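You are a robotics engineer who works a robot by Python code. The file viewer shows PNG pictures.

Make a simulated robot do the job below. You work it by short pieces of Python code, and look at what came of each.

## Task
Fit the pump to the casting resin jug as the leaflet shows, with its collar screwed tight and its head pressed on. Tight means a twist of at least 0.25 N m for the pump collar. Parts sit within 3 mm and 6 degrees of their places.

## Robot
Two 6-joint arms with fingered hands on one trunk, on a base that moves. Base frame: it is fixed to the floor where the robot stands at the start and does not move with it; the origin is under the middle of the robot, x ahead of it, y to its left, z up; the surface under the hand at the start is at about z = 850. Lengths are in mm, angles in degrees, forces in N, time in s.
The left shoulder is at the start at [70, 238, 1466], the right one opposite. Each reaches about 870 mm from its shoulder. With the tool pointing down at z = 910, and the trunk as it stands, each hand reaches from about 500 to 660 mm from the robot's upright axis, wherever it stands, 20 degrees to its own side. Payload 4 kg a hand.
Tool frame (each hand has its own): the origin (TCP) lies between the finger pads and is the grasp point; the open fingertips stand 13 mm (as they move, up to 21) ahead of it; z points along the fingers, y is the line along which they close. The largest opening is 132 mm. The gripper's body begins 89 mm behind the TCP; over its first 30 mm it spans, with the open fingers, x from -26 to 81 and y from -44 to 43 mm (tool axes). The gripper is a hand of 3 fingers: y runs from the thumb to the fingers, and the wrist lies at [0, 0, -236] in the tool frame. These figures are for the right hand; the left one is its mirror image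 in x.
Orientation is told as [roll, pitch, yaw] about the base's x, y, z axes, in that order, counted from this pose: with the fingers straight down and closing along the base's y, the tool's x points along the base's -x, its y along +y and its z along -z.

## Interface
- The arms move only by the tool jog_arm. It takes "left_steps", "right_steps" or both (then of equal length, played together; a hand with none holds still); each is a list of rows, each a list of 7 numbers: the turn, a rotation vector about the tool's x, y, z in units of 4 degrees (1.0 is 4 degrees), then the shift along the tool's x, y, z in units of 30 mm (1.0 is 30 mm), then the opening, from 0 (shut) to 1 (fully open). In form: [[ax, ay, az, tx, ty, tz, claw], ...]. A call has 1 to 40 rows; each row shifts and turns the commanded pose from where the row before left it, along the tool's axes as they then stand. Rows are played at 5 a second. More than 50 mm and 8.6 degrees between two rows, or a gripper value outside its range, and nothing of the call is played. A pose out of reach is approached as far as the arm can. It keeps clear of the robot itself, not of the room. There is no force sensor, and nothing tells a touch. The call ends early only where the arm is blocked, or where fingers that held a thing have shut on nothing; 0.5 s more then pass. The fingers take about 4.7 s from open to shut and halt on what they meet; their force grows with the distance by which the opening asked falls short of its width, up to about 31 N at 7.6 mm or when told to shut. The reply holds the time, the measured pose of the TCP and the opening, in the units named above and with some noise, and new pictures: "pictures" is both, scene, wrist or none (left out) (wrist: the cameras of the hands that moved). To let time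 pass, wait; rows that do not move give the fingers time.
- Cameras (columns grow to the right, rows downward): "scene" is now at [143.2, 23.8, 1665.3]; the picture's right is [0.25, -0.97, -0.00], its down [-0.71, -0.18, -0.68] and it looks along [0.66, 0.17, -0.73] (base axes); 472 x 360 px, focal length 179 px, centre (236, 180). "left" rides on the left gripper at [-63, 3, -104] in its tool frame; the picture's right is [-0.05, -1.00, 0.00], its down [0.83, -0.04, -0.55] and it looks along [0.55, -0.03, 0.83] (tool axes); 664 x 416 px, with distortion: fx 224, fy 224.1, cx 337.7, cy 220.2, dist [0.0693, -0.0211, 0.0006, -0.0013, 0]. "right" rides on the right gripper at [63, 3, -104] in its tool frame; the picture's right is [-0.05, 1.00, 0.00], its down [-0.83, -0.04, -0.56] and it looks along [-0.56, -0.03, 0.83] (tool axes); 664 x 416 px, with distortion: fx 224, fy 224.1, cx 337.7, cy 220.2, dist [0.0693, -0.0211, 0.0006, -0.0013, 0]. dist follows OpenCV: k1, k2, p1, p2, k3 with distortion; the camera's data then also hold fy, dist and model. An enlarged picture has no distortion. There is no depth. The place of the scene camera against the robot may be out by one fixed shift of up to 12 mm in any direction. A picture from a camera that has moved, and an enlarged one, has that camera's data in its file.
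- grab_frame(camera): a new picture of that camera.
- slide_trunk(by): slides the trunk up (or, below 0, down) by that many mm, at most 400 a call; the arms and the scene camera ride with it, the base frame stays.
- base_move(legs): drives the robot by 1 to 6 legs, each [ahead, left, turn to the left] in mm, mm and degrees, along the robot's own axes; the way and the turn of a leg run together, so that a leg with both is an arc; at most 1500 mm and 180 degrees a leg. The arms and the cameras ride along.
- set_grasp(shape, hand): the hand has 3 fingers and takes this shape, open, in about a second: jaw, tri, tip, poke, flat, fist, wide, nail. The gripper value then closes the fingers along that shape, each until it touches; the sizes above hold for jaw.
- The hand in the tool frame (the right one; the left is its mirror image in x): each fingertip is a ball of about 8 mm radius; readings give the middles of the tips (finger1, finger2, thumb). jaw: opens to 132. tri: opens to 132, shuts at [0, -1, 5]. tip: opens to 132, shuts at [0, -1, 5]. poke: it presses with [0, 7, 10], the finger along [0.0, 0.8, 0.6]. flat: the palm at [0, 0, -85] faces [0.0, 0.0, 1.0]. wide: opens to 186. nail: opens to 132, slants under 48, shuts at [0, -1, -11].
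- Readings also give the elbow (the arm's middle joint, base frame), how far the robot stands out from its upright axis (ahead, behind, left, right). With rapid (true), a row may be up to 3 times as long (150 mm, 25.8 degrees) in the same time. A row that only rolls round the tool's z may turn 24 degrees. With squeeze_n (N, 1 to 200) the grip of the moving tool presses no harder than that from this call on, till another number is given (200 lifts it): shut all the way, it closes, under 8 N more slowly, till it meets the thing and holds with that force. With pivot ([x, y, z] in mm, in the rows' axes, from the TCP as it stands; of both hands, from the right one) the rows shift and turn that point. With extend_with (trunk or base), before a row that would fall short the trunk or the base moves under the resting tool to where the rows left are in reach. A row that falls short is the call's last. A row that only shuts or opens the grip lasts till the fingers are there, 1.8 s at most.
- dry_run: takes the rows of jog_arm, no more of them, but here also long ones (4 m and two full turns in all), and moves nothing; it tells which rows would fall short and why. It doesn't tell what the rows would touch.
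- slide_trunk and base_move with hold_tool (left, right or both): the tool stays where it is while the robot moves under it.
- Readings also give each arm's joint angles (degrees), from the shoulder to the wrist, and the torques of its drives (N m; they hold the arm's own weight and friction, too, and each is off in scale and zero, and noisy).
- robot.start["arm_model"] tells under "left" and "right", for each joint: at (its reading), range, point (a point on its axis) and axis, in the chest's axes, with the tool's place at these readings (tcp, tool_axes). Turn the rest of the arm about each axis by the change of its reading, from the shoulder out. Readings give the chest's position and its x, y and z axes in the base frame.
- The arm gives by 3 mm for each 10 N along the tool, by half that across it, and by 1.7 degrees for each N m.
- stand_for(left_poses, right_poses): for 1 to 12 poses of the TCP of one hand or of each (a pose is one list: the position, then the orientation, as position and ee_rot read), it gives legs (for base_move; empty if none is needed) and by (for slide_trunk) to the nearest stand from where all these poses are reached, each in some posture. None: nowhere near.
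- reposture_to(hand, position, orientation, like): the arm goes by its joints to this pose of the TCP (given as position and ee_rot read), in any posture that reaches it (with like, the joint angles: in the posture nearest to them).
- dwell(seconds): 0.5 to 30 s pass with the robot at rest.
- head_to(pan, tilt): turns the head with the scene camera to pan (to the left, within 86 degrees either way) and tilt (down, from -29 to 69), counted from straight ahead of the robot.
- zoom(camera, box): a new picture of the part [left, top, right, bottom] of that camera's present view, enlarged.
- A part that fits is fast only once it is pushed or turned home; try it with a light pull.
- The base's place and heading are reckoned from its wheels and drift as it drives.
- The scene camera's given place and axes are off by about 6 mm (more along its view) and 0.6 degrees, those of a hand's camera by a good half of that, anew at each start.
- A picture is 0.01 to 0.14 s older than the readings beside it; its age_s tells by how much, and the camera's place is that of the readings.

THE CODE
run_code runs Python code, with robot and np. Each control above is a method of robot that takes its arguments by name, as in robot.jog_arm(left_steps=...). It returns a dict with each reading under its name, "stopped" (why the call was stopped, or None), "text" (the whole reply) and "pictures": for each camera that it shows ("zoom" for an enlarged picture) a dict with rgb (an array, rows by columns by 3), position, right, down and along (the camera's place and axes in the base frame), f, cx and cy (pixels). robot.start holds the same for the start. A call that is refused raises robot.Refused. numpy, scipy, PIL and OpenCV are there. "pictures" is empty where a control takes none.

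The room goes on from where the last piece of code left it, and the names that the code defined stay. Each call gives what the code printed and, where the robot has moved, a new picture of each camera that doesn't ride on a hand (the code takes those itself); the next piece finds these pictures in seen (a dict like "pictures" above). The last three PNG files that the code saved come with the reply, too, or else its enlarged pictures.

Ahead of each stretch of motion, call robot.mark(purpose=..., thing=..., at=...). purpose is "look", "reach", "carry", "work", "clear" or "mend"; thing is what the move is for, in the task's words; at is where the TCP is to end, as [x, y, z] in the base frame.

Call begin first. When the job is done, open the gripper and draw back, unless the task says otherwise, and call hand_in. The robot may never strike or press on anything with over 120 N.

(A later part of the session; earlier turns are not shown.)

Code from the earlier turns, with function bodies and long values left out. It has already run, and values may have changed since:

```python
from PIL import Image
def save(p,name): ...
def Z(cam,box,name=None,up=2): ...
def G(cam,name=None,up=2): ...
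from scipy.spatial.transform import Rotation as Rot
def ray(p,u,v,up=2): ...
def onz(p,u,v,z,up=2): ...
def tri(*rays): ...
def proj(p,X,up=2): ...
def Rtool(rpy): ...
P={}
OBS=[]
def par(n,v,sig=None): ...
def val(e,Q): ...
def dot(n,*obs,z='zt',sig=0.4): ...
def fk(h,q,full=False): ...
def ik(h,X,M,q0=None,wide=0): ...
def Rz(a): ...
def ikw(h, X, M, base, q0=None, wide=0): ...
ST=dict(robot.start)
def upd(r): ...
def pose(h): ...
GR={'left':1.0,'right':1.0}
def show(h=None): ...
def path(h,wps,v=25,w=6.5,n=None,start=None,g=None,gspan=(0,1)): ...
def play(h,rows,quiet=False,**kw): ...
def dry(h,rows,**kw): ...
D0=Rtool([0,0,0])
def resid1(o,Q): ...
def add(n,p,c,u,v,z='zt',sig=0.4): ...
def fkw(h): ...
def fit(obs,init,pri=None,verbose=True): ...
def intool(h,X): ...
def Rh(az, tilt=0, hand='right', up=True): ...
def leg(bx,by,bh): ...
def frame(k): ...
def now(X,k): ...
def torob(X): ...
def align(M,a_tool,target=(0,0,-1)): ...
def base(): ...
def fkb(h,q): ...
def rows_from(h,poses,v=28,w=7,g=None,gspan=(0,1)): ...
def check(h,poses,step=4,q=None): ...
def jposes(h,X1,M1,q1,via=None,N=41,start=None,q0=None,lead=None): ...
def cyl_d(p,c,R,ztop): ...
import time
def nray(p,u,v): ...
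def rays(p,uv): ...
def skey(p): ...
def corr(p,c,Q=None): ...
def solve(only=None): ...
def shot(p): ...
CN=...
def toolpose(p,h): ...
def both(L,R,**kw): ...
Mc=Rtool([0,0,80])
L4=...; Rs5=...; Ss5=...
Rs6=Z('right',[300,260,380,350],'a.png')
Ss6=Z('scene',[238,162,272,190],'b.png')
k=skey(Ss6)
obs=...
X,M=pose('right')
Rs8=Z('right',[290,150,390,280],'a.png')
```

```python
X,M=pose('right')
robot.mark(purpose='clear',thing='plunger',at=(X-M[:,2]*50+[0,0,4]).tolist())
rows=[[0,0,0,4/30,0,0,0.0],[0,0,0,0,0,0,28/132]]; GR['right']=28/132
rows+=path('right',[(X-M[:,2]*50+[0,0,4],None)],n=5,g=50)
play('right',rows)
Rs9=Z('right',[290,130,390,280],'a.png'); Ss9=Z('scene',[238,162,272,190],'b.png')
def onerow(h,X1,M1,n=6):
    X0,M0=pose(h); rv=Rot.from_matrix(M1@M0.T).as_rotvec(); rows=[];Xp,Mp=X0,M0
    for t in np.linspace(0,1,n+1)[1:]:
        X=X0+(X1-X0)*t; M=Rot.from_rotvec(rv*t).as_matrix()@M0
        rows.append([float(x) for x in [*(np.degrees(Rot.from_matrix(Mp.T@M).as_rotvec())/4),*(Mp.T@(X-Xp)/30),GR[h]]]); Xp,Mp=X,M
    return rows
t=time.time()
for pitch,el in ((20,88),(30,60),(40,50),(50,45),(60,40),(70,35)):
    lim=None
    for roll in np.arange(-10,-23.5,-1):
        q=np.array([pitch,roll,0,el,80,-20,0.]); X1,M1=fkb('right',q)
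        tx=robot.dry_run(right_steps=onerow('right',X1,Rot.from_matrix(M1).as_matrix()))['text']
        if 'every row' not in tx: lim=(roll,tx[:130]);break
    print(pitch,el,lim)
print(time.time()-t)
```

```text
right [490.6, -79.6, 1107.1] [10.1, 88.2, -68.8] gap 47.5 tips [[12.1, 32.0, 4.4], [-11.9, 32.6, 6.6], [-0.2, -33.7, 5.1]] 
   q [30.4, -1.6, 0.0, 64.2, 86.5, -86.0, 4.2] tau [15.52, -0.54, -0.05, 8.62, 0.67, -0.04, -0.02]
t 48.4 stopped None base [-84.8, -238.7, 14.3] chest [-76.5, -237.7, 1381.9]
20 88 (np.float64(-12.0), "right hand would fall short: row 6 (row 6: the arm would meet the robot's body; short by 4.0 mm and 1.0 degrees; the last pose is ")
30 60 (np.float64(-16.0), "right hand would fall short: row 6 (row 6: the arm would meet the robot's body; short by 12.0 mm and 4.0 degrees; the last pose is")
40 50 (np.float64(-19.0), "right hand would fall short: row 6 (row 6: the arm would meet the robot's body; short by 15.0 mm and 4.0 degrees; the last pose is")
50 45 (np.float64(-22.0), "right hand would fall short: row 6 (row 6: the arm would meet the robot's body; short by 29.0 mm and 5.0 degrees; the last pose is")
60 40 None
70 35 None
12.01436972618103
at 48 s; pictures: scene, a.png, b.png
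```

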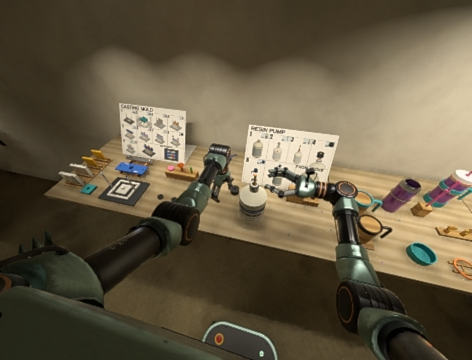

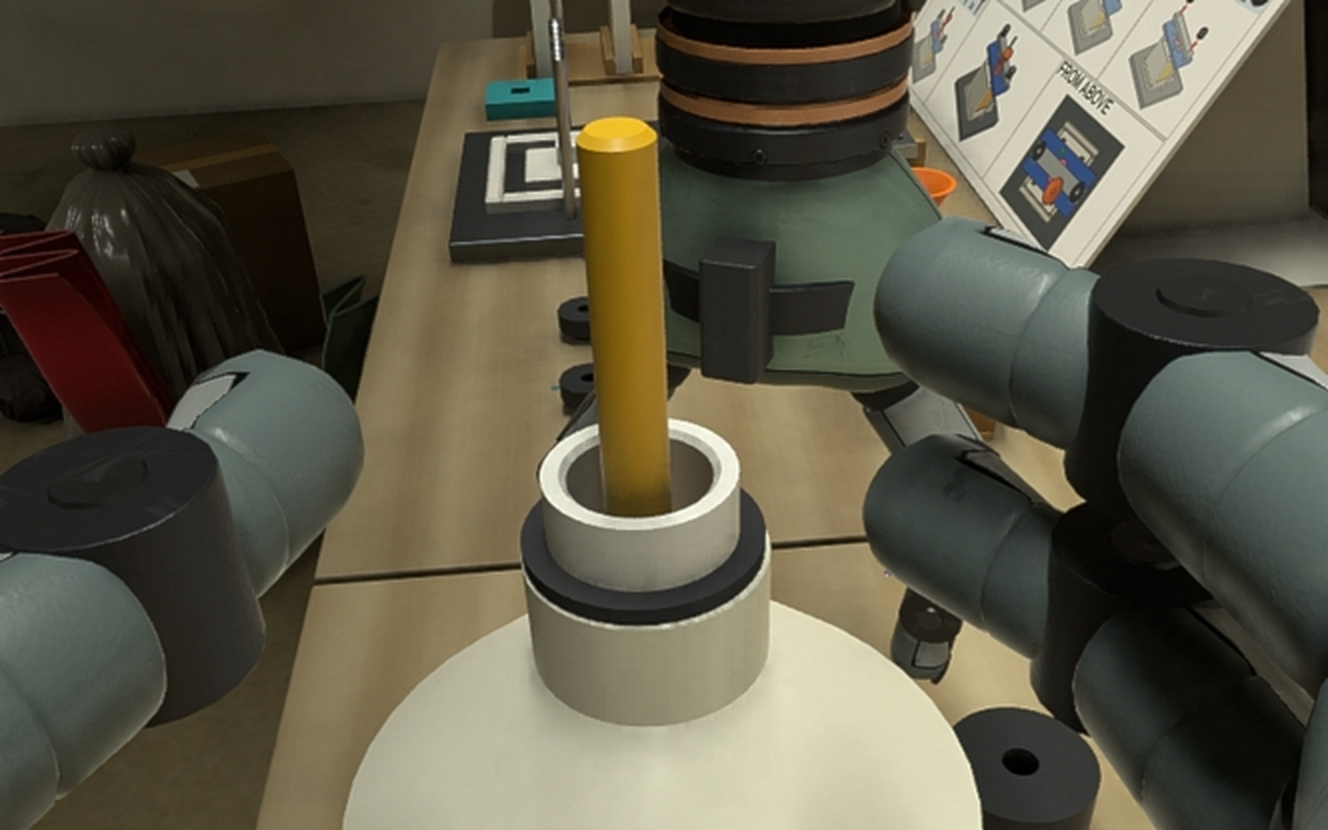

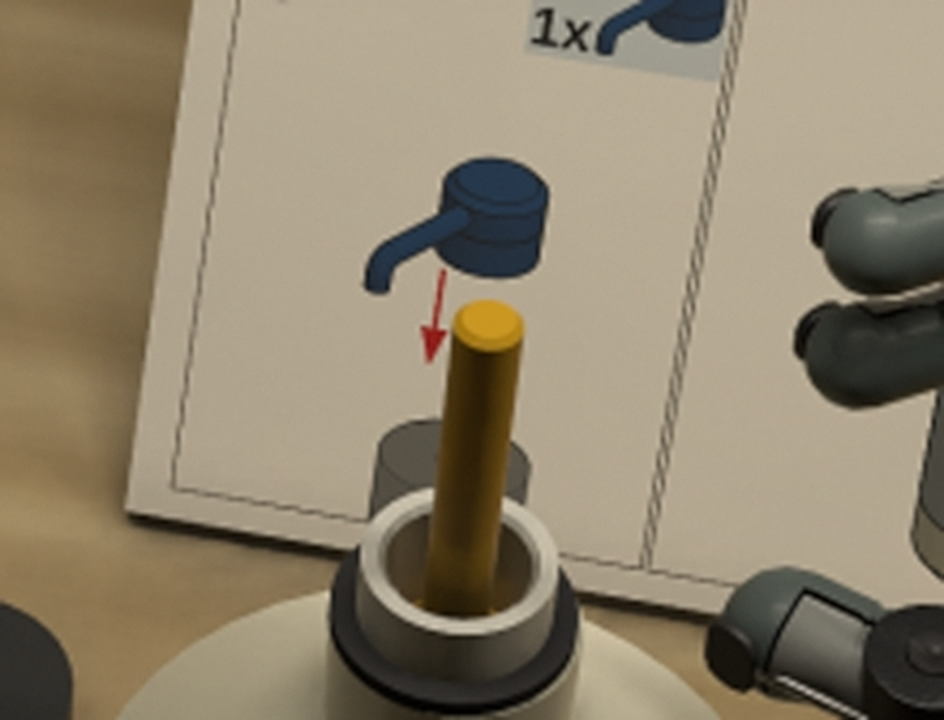

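```python
def wr_ik(h,W):
    # fast: joints 1,2,4 from the wrist point (chest axes)
    sg=1 if h=='left' else -1
    d=W-np.array([66.3,sg*237.7,0.6]); D=np.linalg.norm(d)
    if D>TAB_D[0] : return None
    el=np.interp(-D,-TAB_D,TAB_E); fw=np.interp(el,TAB_E,TAB_F); ext=np.interp(el,TAB_E,TAB_X)
    if abs(d[1])>ext: return None
    roll=np.arcsin(sg*d[1]/ext); pitch=np.arctan2(d[0],-d[2])-np.arctan2(fw,ext*np.cos(roll))
    return np.degrees(pitch),np.degrees(roll),el
TAB_E=np.arange(12,144,2.); W_=np.array([fk('right',[0,0,0,e,0,0,0],True)[2][5]-[66.3,-238.1,0.6] for e in TAB_E]); TAB_D=np.linalg.norm(W_,axis=1);TAB_F=W_[:,0];TAB_X=-W_[:,2]
def marg(h,X,M,cz):
    r=wr_ik(h,np.array(X,float)-[0,0,cz]-M[:,2]*236.3)
    if r is None: return -99,None
    p,ro,el=r; sg=1 if h=='left' else -1
    fa=Rot.from_euler('YXY',[-p,sg*ro,-el],degrees=True).apply([0,0,-1.]); w=np.degrees(np.arccos(fa@M[:,2]))
    lim=np.interp(p,[0,20,30,40,50,58],[-9,-11.5,-15,-18,-21,-23])
    return min(ro-lim,115-w,(el-22)/2),(round(p),round(ro,1),round(el),round(w))
print(marg('right',[667-5,-161,1098],D0,1466))
res=[]
for cz in range(1280,1495,20):
  for xj in range(560,700,10):
    for yj in range(30,150,10):
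        mL=min(marg('left',[xj,yj,z],D0,cz)[0] for z in (1057,1142))
        if mL<1: continue
        best=max((marg('right',[xj,yj,965]-Rh(az,t)[:,2]*2,Rh(az,t),cz)[0],az,t) for az in range(40,95,5) for t in (0,10,20))
        hc=[(h,round(marg('left',np.array([xj,yj,871])+Rz(-h)@[83,131,0],D0,cz)[0],1)) for h in (0,-10,-20,-30)]
        res.append((round(min(mL,best[0]),1),cz,xj,yj,round(mL,1),best[1:],hc))
res.sort(reverse=True)
for r_ in res[:25]: print(r_)
```

```text
(np.float64(10.07421994980525), (56, np.float64(-7.7), 42, 99))
(np.float64(5.8), 1400, 660, 70, np.float64(5.8), (65, 20), [(0, -99), (-10, -99), (-20, -99), (-30, -99)])
(np.float64(5.6), 1420, 650, 70, np.float64(5.6), (65, 20), [(0, -99), (-10, -99), (-20, -99), (-30, -99)])
(np.float64(5.6), 1400, 660, 80, np.float64(6.0), (65, 20), [(0, -99), (-10, -99), (-20, -99), (-30, -99)])
(np.float64(5.4), 1420, 650, 80, np.float64(5.4), (65, 20), [(0, -99), (-10, -99), (-20, -99), (-30, -99)])
(np.float64(5.3), 1380, 660, 60, np.float64(5.3), (70, 20), [(0, -99), (-10, -99), (-20, -99), (-30, -99)])
(np.float64(5.2), 1360, 670, 80, np.float64(5.2), (70, 20), [(0, -99), (-10, -99), (-20, -99), (-30, -99)])
(np.float64(5.0), 1380, 670, 90, np.float64(5.1), (65, 20), [(0, -99), (-10, -99), (-20, -99), (-30, -99)])
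(np.float64(4.9), 1400, 660, 90, np.float64(5.2), (65, 20), [(0, -99), (-10, -99), (-20, -99), (-30, -99)])
(np.float64(4.9), 1380, 660, 70, np.float64(4.9), (70, 20), [(0, -99), (-10, -99), (-20, -99), (-30, -99)])
(np.float64(4.8), 1440, 650, 70, np.float64(5.7), (60, 20), [(0, -99), (-10, -99), (-20, -99), (-30, -99)])
(np.float64(4.8), 1440, 650, 60, np.float64(4.8), (60, 20), [(0, -99), (-10, -99), (-20, -99), (-30, -99)])
(np.float64(4.8), 1360, 670, 90, np.float64(4.8), (70, 20), [(0, -99), (-10, -99), (-20, -99), (-30, -99)])
(np.float64(4.8), 1340, 670, 70, np.float64(4.8), (70, 20), [(0, -99), (-10, -99), (-20, -99), (-30, -99)])
(np.float64(4.7), 1420, 650, 90, np.float64(4.7), (65, 20), [(0, -99), (-10, -99), (-20, -99), (-30, -99)])
(np.float64(4.7), 1420, 650, 60, np.float64(4.7), (65, 20), [(0, -99), (-10, -99), (-20, -99), (-30, -99)])
(np.float64(4.6), 1400, 650, 60, np.float64(4.6), (70, 20), [(0, -99), (-10, -99), (-20, -99), (-30, -99)])
(np.float64(4.6), 1340, 680, 110, np.float64(4.6), (70, 20), [(0, -99), (-10, -99), (-20, -99), (-30, -99)])
(np.float64(4.5), 1400, 660, 60, np.float64(4.5), (65, 20), [(0, -99), (-10, -99), (-20, -99), (-30, -99)])
(np.float64(4.5), 1380, 660, 50, np.float64(4.5), (70, 20), [(0, -99), (-10, -99), (-20, -99), (-30, -99)])
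(np.float64(4.5), 1360, 660, 50, np.float64(4.5), (70, 20), [(0, -99), (-10, -99), (-20, -99), (-30, -99)])
(np.float64(4.4), 1440, 640, 70, np.float64(4.9), (65, 20), [(0, -99), (-10, -99), (-20, -99), (-30, -99)])
(np.float64(4.4), 1380, 670, 100, np.float64(5.7), (65, 20), [(0, -99), (-10, -99), (-20, -99), (-30, -99)])
(np.float64(4.3), 1400, 660, 100, np.float64(4.5), (65, 20), [(0, -99), (-10, -99), (-20, -99), (-30, -99)])
(np.float64(4.3), 1340, 670, 80, np.float64(4.3), (70, 20), [(0, -99), (-10, -99), (-20, -99), (-30, -99)])
(np.float64(4.3), 1320, 670, 70, np.float64(4.3), (75, 20), [(0, -99), (-10, -99), (-20, -99), (-30, -99)])
at 48 s; pictures: none, as the robot has not moved
```

```python
Xl,Ml=toolpose(L4,'left'); print(Xl,Rot.from_matrix(Ml@np.diag([-1,1,-1.])).as_euler('xyz',degrees=True))
x,y,h=ST['robot x, y, heading']
robot.mark(purpose='reach',thing='pump collar',at=[562,104,871])
r=upd(robot.base_move(legs=[leg(x+80,y-22,h)])); show()
L5=G('left','a.png'); Lc2=Z('left',[230,110,460,270],'b.png'); Sc2=Z('scene',[190,170,300,260],'c.png')
```

```text
[484.19 126.32 915.52] [ 0.04  0.11 79.9 ]
left [561.8, 103.5, 916.8] [0.2, 0.1, 79.9] gap 75.3 tips [[-11.8, 45.0, 4.9], [11.8, 45.3, 4.9], [-0.4, -46.6, 3.7]] 
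   q [44.8, -2.6, 0.0, 46.6, -1.8, -91.4, 157.1] tau [16.8, -1.28, -0.54, 6.58, -0.06, -0.12, -0.06]
right [570.2, -99.9, 1107.0] [10.2, 88.2, -68.8] gap 47.8 tips [[11.8, 33.2, 4.8], [-11.9, 32.6, 6.6], [-0.2, -33.7, 5.1]] 
   q [30.3, -1.7, 0.0, 64.3, 86.4, -86.0, 4.2] tau [15.51, -1.1, 0.05, 8.75, 0.59, -0.02, 0.02]
t 50.1 stopped None base [-3.8, -261.5, 14.5] chest [4.7, -259.8, 1381.2]
at 50 s; pictures: scene, a.png, b.png, c.png
```

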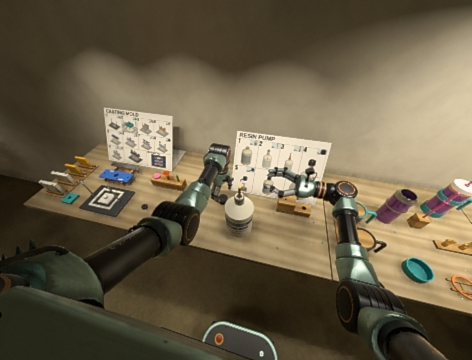

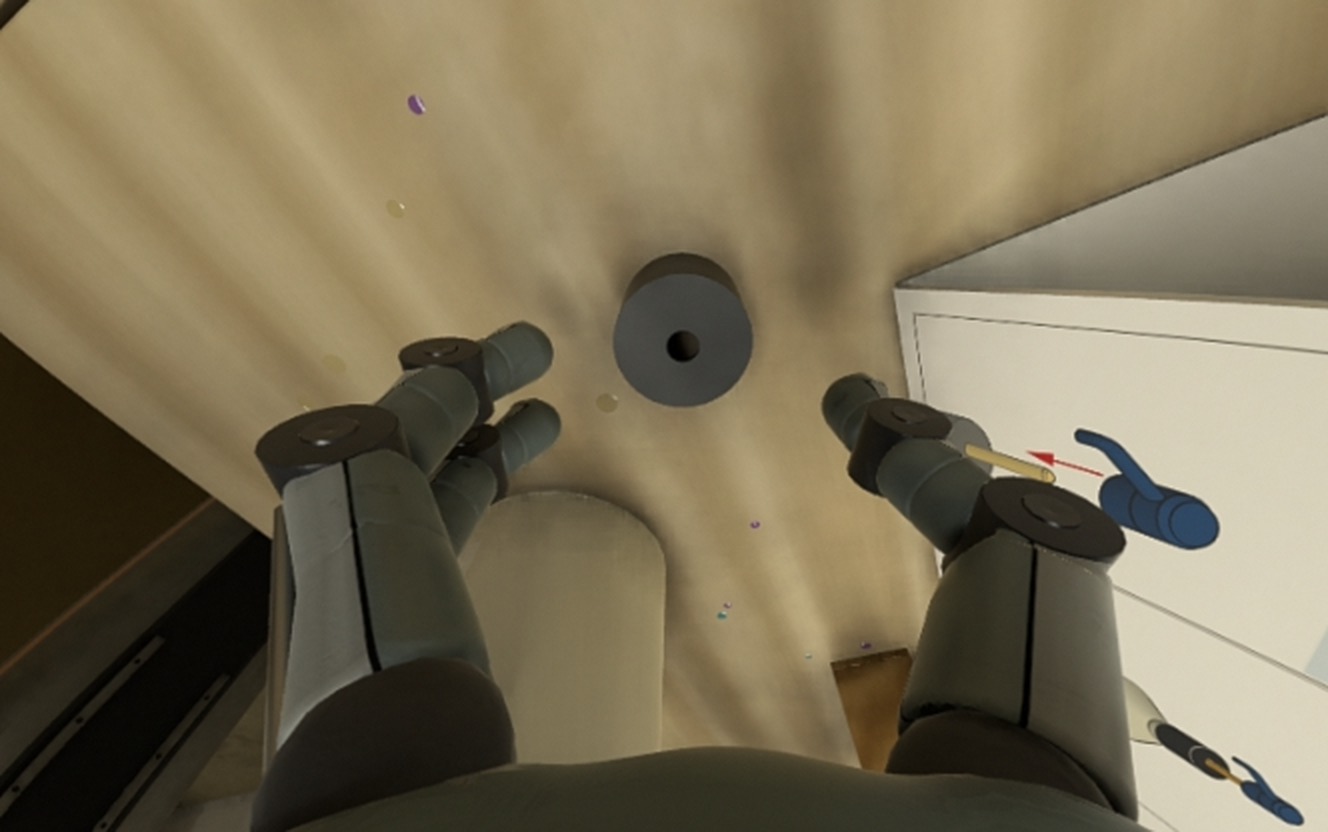

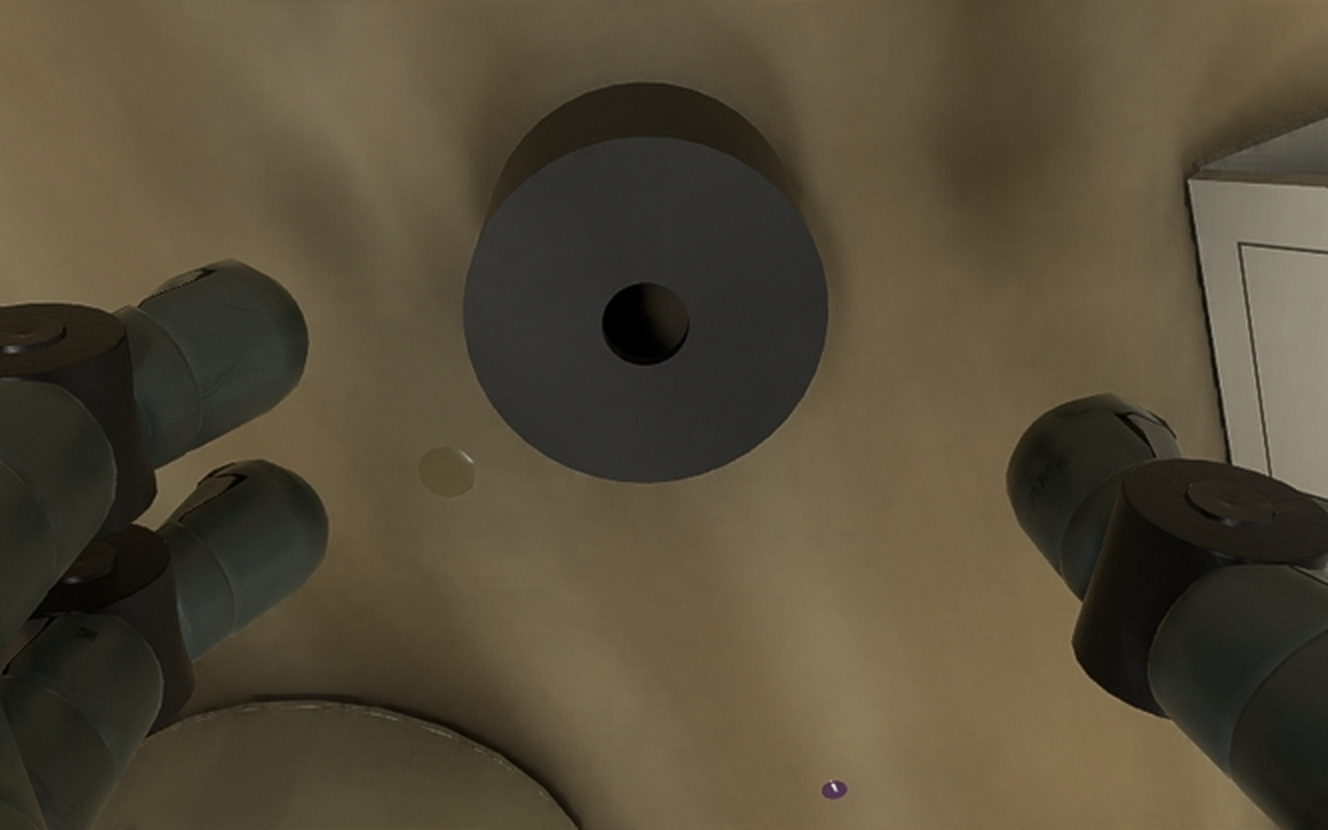

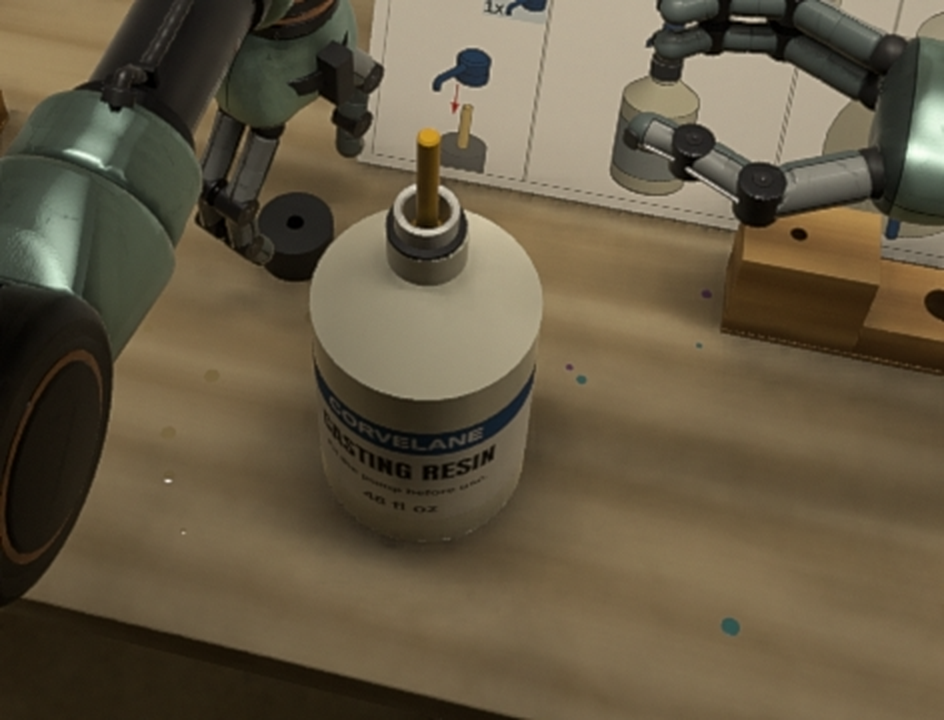

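```python
frame(3)
Xl,Ml=toolpose(Lc2,'left')
LT=dict(Lc2); LT['position']=CN['left'][0].copy(); LT['right'],LT['down'],LT['along']=CN['left'][1].T
for ch in 'abc': par(skey(LT)+ch,0)
OBS.append(('sph',LT,'L',[(308,345),(295,300),(265,274),(295,385)],(-12,45.4,5.1,'tr'),0.3))
OBS.append(('sph',LT,'L',[(328,527),(315,488),(290,466),(315,565)],(12,45.4,5.1,'tr'),0.3))
OBS.append(('sph',LT,'L',[(1006,480),(1022,438),(1050,410),(1020,525)],(0,-46.4,3.9,'tr+0.7'),0.3))
_par=par
def par(n,v,sig=None):
    if n.startswith(skey(LT)): sig=0.1
    _par(n,v,sig)
par('c2x',564);par('c2y',112)
ctop=[(463,310),(828,305),(645,137),(647,483)]
OBS.append(('circ',Lc2,'L3',ctop,('c2x','c2y','zt+ch','cr'),0.2))
OBS.append(('circ',Lc2,'L3',[(602,323),(689,323),(645,282),(646,364)],('c2x','c2y','zt+ch','chr'),0.2))
OBS.append(('circ',Lc2,'L3',[(642,82)],('c2x','c2y','zt','cr'),0.2))
add('d4',Lc2,'L3',447,472);add('d14',Lc2,'L3',834,789.5);add('d5',L5,'L3',416.5,104);add('d11',L5,'L3',722,615.5,sig=.7);add('d2',L5,'L3',808,657,sig=1);add('d15',L5,'L3',334,364,sig=.7)
add('d5',L4,'L2',689,156);add('d4',L4,'L2',790,424);add('d15',L4,'L2',644,379);add('d14',L4,'L2',905,540,sig=.6);add('d11',L4,'L2',850,627.5,sig=.7)
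for p,c,uv in ((L4,'L2',(919,375.5)),(Rs5,'R2',(954,559)),(Ss5,'S2',(111,604)),(Sc2,'S3',(295,221))): OBS.append(('pt',p,c,[uv],('c2x','c2y','zt+ch'),0.5))
add('d3',Sc2,'S3',730,627,sig=.5);add('d11',Sc2,'S3',581.5,380,sig=.5);add('d1',Sc2,'S3',706.5,294,sig=.5);add('d15',Sc2,'S3',212,375,sig=.5);add('ph',Sc2,'S3',799,234,'zb',sig=.5)
OBS.append(('pt',Sc2,'S3',[(427,210)],('jx','jy','ptop'),0.5))
OBS.append(('circ',Rs5,'R2',[(497,630),(756,625),(628,750)],('jx','jy','ptop','pr'),0.4))
OBS.append(('circ',Ss5,'S2',[(357,533),(479,535),(418,577)],('jx','jy','ptop','pr'),0.4))
OBS.append(('circ',Rs9,'R2',[(540,473),(740,470),(640,530)],('jx','jy','ptop','pr'),0.4))
par('tx',481);par('ty',-20);par('tz',1118)
OBS.append(('pt',Rs9,'R2',[(617,127)],('tx','ty','tz'),0.3));OBS.append(('pt',Sc2,'S3',[(428.5,136)],('tx','ty','tz'),0.5));OBS.append(('pt',Ss9,'S2',[(489,321)],('tx','ty','tz'),0.3))
OBS.append(('circ',Ss9,'S2',[(359,560),(559,567),(459,640)],('jx','jy','ptop','pr'),0.3))
solve()
f=fit([('circ',Lc2,'L',ctop,('x','y','zt+ch','cr'),0.2)],dict(x=560,y=104)); cc=np.array([f['x'],f['y'],P['zt']+P['ch']])
print(Xl,shot(Lc2),Ml.T@(cc-Xl-shot(Lc2)))
```

```text
cost 191.48865328037178 563
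St0=-0.23±1.22; Sr0=-0.16±0.09; St1=5.27±1.39; Sr1=0.29±0.08; St2=2.29±1.15; Sr2=0.22±0.07; Lt0=-4.14±0.35; Lr0=-0.37±0.12; Lt1=3.26±0.37; Lr1=0.07±0.12; Lt2=-1.30±0.60; Lr2=0.42±0.09; Rt0=3.76±0.43; Rr0=-0.07±0.07; Rt1=-1.49±0.45; Rr1=-0.22±0.06; Rt2=4.80±0.69; Rr2=-0.31±0.07; zt=849.46±0.65; zb=924.02±0.63; cx=484.99±0.47; cy=134.86±0.41; ch=29.67±0.28; cr=23.36±0.10; chr=5.61±0.09; jx=481.32±0.41; jy=-19.03±0.35; jR=55.94±0.14; jzs=999.44±0.63; jzt=1055.94±0.84; jro=19.00±0.10; jri=14.98±0.11; jzn=1037.02±1.13; hx=769.67±0.86; hy=271.95±0.73; hh=23.25±0.88; hr=15.91±0.33; px=666.96±0.45; py=-158.88±0.18; pz=1057.88±0.79; pr=14.80±0.09; pri=11.07±0.13; pzf=1046.72±0.87; prf=18.77±0.16; ptr=4.01±0.23; prb=14.31±0.18; zl=883.68±0.80; sx=690.78±0.50; sy=-245.45±0.30; sz=964.06±0.62; sr=4.94±0.08; spz=894.30±0.70; spr=10.66±0.13; sx0=691.15±0.55; sy0=-245.21±0.31; tr=8.10±0.14; F1x=0.95±1.00; F1y=7.84±0.97; F1a=0.69±0.09; F2x=1.15±0.46; F2y=7.08±0.46; F2a=0.46±0.06; ptop=1068.59±0.73; F3x=1.73±0.73; F3y=6.41±0.72; F3a=0.50±0.09; c2x=562.80±0.48; c2y=114.13±0.43; tx=480.95±0.54; ty=-19.27±0.52; tz=1119.99±0.76
41 circ S ('jx', 'jy', 'jzs', 'jR') [-0.08 -0.51  0.56 -0.56 -1.79 -1.06 -0.02]
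168 pt L3 ('_d15x', '_d15y', 'zt') [31.97 -7.69]
x=562.16±0.14; y=106.97±0.15 res [0.27 0.27 0.13 0.21]
[563.33 104.85 915.63] [ 0.08 -0.38 -0.5 ] [-2.21  1.59 36.01]
at 50 s; pictures: none, as the robot has not moved
```

```python
del OBS[168]; solve()
f=fit([('circ',Lc2,'L',ctop,('x','y','zt+ch','cr'),0.2)],dict(x=560,y=104)); cc=np.array([f['x'],f['y'],P['zt']+P['ch']])
Xl,Ml=toolpose(Lc2,'left'); Xl=Xl+shot(Lc2)
Xg=cc-Mc@[0,1.0,-7.5]
rows=path('left',[(Xg,Mc)],start=(Xl,Ml),n=5,g=58)
r=dry('left',rows); print(ikw('left',Xg,Mc,base(),q0=ST['left_joint angles']))
if 'every row' in r['text']:
    robot.mark(purpose='reach',thing='pump collar',at=Xg.tolist())
    play('left',rows+[[0,0,0,0,0,0,0.0]],squeeze_n=200)
    Lc3=Z('left',[260,140,430,290],'a.png'); Sc3=Z('scene',[205,180,253,216],'b.png')
```

```text
cost 84.61579679961656 561
St0=-0.29±1.21; Sr0=-0.17±0.09; St1=5.20±1.39; Sr1=0.29±0.08; St2=2.18±1.15; Sr2=0.22±0.07; Lt0=-3.96±0.35; Lr0=-0.33±0.12; Lt1=3.37±0.36; Lr1=-0.00±0.12; Lt2=-1.44±0.60; Lr2=0.38±0.09; Rt0=3.77±0.43; Rr0=-0.07±0.07; Rt1=-1.48±0.46; Rr1=-0.23±0.06; Rt2=4.84±0.69; Rr2=-0.31±0.07; zt=849.27±0.65; zb=923.88±0.63; cx=484.98±0.47; cy=134.94±0.41; ch=29.80±0.28; cr=23.39±0.10; chr=5.61±0.09; jx=481.32±0.42; jy=-18.98±0.35; jR=55.96±0.14; jzs=999.33±0.63; jzt=1055.87±0.84; jro=19.00±0.10; jri=14.99±0.11; jzn=1036.95±1.13; hx=769.77±0.86; hy=272.08±0.73; hh=23.27±0.88; hr=15.91±0.33; px=667.01±0.45; py=-158.87±0.18; pz=1057.79±0.79; pr=14.80±0.09; pri=11.07±0.13; pzf=1046.63±0.87; prf=18.78±0.16; ptr=4.01±0.23; prb=14.31±0.18; zl=883.52±0.80; sx=690.84±0.50; sy=-245.48±0.30; sz=963.93±0.62; sr=4.94±0.08; spz=894.14±0.70; spr=10.66±0.13; sx0=691.21±0.55; sy0=-245.25±0.31; tr=8.08±0.14; F1x=0.91±1.00; F1y=7.88±0.97; F1a=0.68±0.09; F2x=1.15±0.46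; F2y=7.10±0.46; F2a=0.45±0.06; ptop=1068.55±0.73; F3x=1.75±0.73; F3y=6.44±0.71; F3a=0.51±0.09; c2x=562.78±0.48; c2y=114.16±0.43; tx=480.95±0.54; ty=-19.22±0.52; tz=1119.96±0.76
41 circ S ('jx', 'jy', 'jzs', 'jR') [-0.08 -0.5   0.57 -0.57 -1.8  -1.07 -0.02]
x=562.12±0.14; y=106.95±0.15 res [0.4  0.4  0.2  0.32]
5 every row is in reach
left fingertips at the last pose, as now bent (base frame): [[519.0, 126.0, 868.0], [515.0, 102.0, 868.0], [607.0, 98.0, 869.0]]
(array([ 48.89,  -2.11,   0.  ,  30.52,  -1.39, -79.58, 157.33]), np.float64(3.1542772521391383e-13))
left [561.5, 108.0, 871.5] [0.2, 0.2, 79.9] gap 38.4 tips [[-12.0, 28.6, 5.6], [11.2, 27.9, 5.1], [-0.5, -26.6, 3.9]] 
   q [48.3, -2.1, 0.0, 32.1, -1.4, -80.4, 157.1] tau [17.42, -0.43, -0.61, 6.84, 0.0, -0.03, 0.02]
t 52.8 stopped None base [-4.1, -261.4, 14.5] chest [2.7, -259.2, 1382.4]
at 53 s; pictures: scene, a.png, b.png
```

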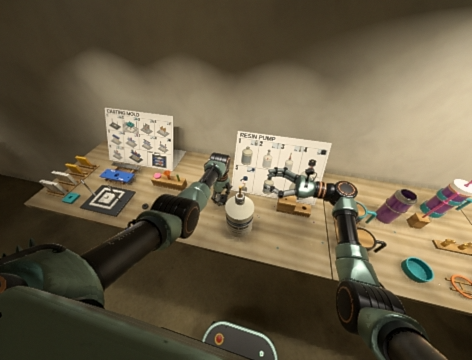

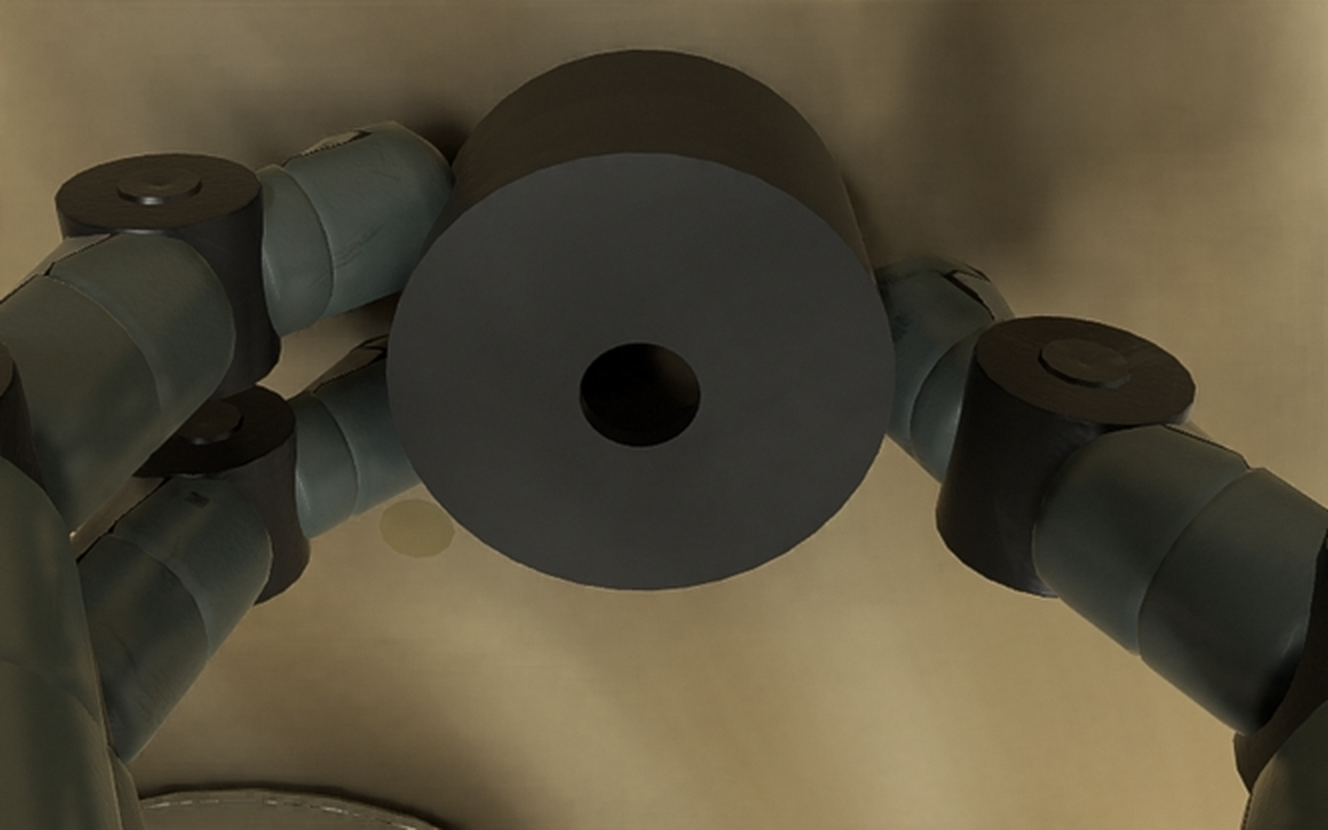

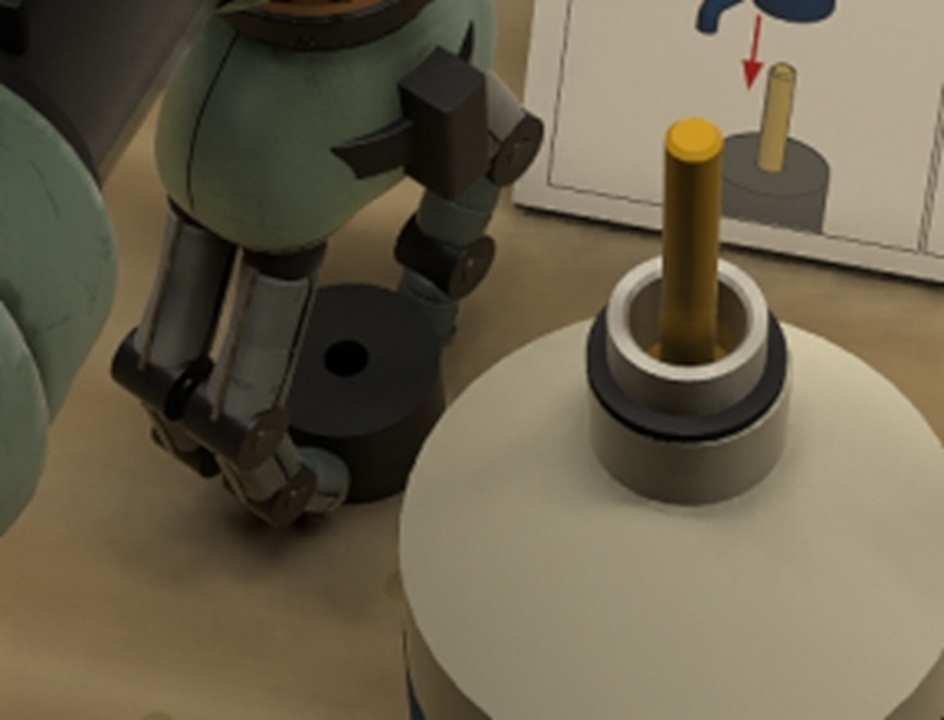

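```python
X,M=pose('left'); b=base()
def rob(X): b=base(); return Rz(b[2])@np.array(X,float)+[b[0],b[1],0]
X1=rob([660,82,1156]); print(X1,ikw('left',X1,Mc,b,q0=ST['left_joint angles']))
rows=path('left',[(X+[0,0,50],Mc),(X+[25,-30,200],None),(X1,None)])
r=dry('left',rows)
JN=now([P['jx'],P['jy'],0],3); d=JN-rob([660,78,0]); print(JN,d)
if 'every row' in r['text']:
    robot.mark(purpose='carry',thing='pump collar',at=[float(JN[0]),float(JN[1]),1068])
    play('left',rows)
    x,y,h=ST['robot x, y, heading']
    r=upd(robot.base_move(legs=[leg(x+d[0],y+d[1],h)])); show()
    Lc4=Z('left',[270,110,410,280],'a.png'); Sc4=Z('scene',[215,135,285,190],'b.png'); R7=G('right','c.png')
```

```text
[ 621.07  -14.36 1156.  ] (array([  68.69,  -15.76,    0.  ,   42.97,   -6.07, -112.42,  167.9 ]), np.float64(5.3371269634947355e-11))
16 every row is in reach
left fingertips at the last pose, as now bent (base frame): [[594.0, 1.0, 1152.0], [590.0, -23.0, 1152.0], [645.0, -21.0, 1155.0]]
[479.51 -25.4    0.  ] [-142.56   -7.17    0.  ]
left [620.1, -15.4, 1155.6] [0.0, 0.0, 80.1] gap 38.4 tips [[-12.0, 28.6, 5.6], [12.3, 27.3, 4.2], [-0.5, -26.6, 3.9]] 
   q [67.6, -16.1, 0.0, 45.6, -6.6, -113.7, 167.8] tau [19.83, -2.02, -0.23, 6.3, 0.07, 0.01, 0.09]
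t 56.5 stopped None base [-4.1, -261.4, 14.5] chest [3.1, -259.6, 1382.4]
left [475.6, -21.7, 1156.3] [0.0, 0.1, 80.0] gap 38.6 tips [[-12.0, 28.6, 5.6], [12.3, 27.3, 4.2], [-0.5, -26.6, 3.9]] 
   q [67.7, -16.0, 0.0, 45.4, -6.5, -113.6, 167.8] tau [19.69, -2.02, -0.5, 5.65, 0.08, 0.07, 0.09]
right [423.1, -107.6, 1106.8] [10.4, 88.2, -68.5] gap 47.8 tips [[11.8, 33.2, 4.8], [-11.9, 32.6, 6.6], [-0.2, -33.7, 5.1]] 
   q [30.4, -1.7, 0.0, 63.9, 86.4, -85.9, 4.0] tau [16.04, -0.72, 0.08, 8.54, 0.7, 0.07, -0.01]
t 58.5 stopped None base [-146.3, -270.4, 14.9] chest [-143.9, -266.9, 1384.4]
at 58 s; pictures: scene, a.png, b.png, c.png
```

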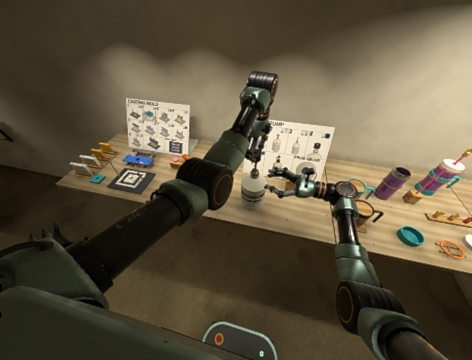

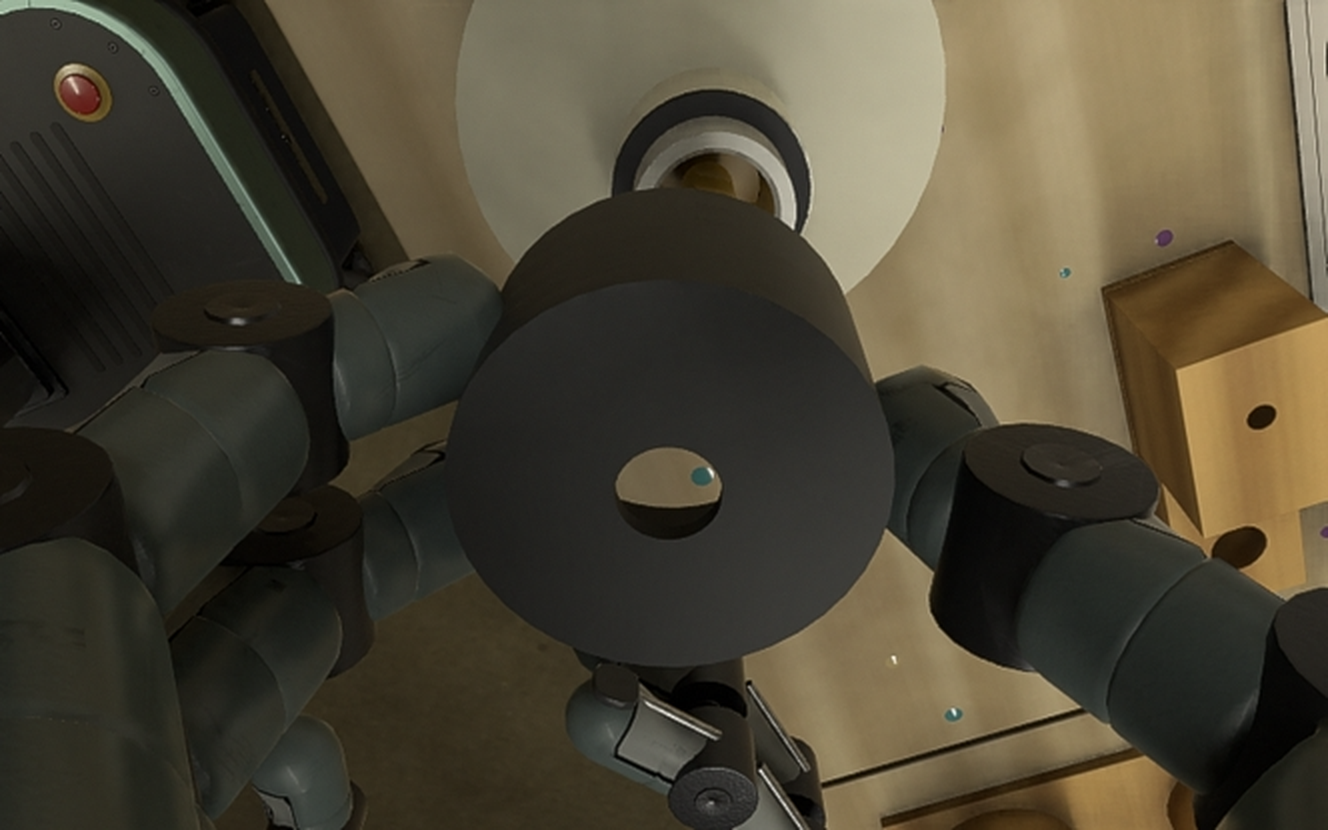

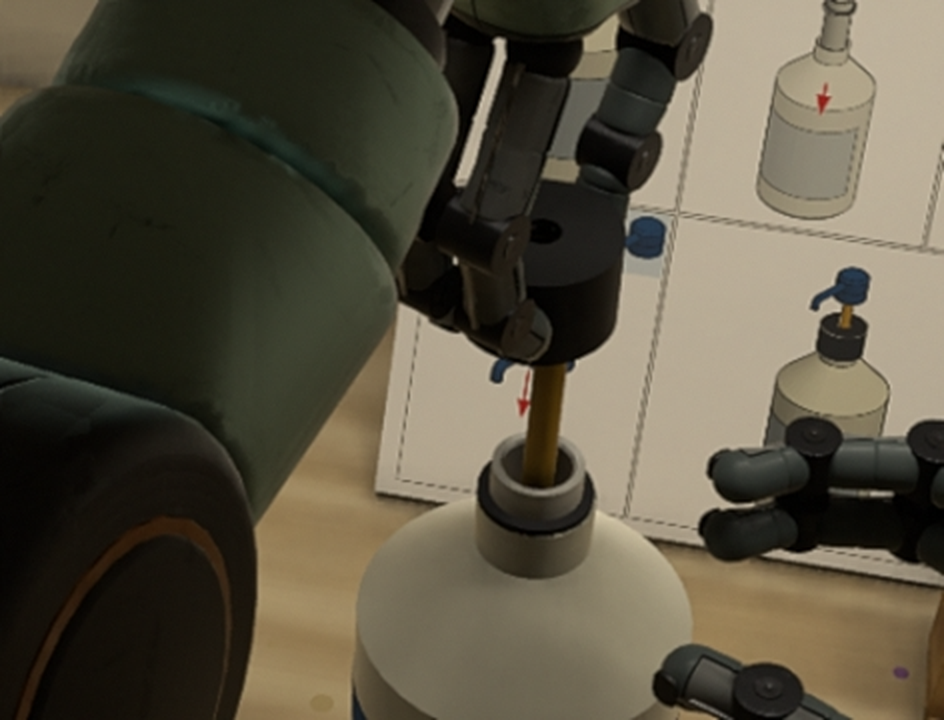

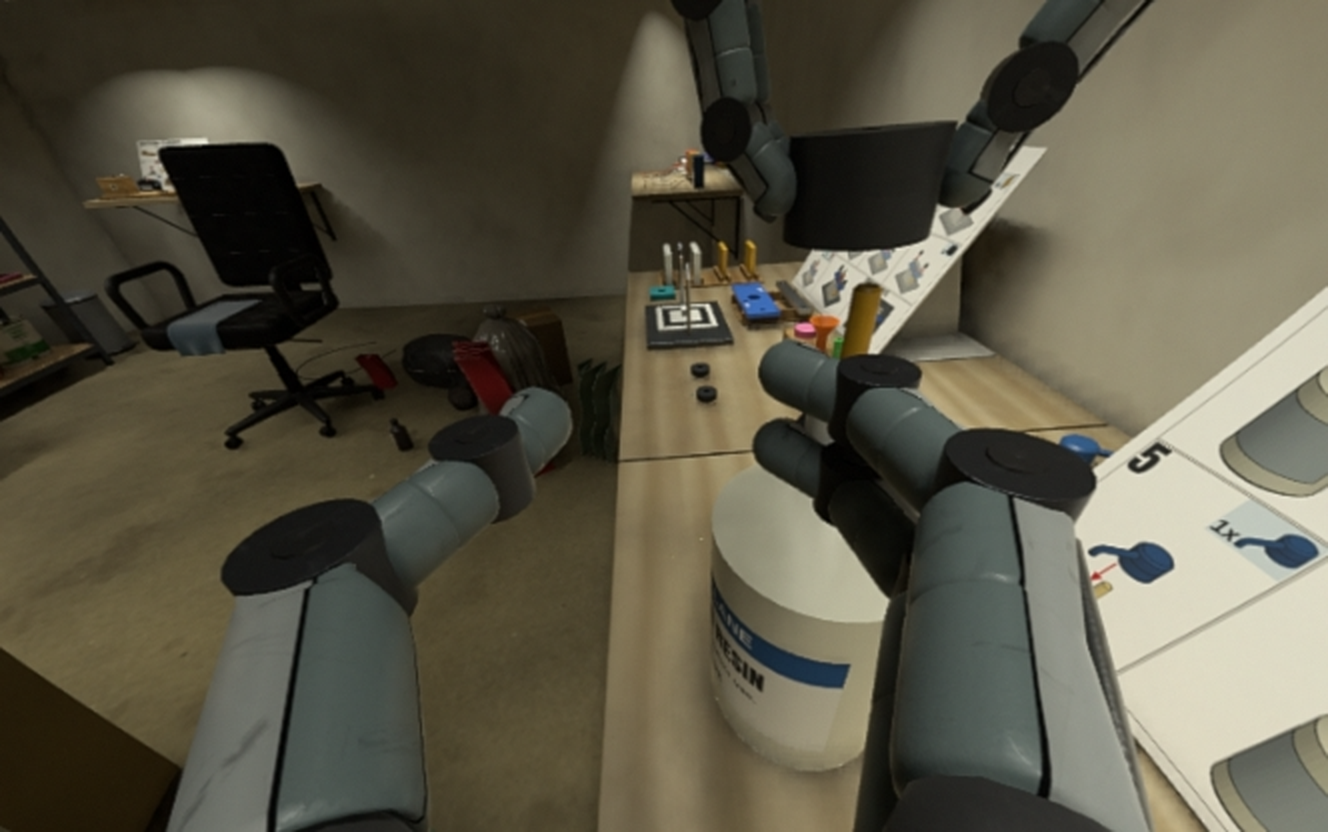

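```python
def Zb(cam,box,name=None,gam=0.55):
    p=Z(cam,box)
    if name:
        im=Image.fromarray((255*(p['rgb']/255.)**gam).astype(np.uint8)); im.resize((im.width*2,im.height*2),Image.LANCZOS).save(name)
    return p
Rc4=Zb('right',[375,50,490,190],'a.png'); Sc5=Zb('scene',[234,146,280,181],'b.png')
```

```text
at 58 s; pictures: a.png, b.png
```

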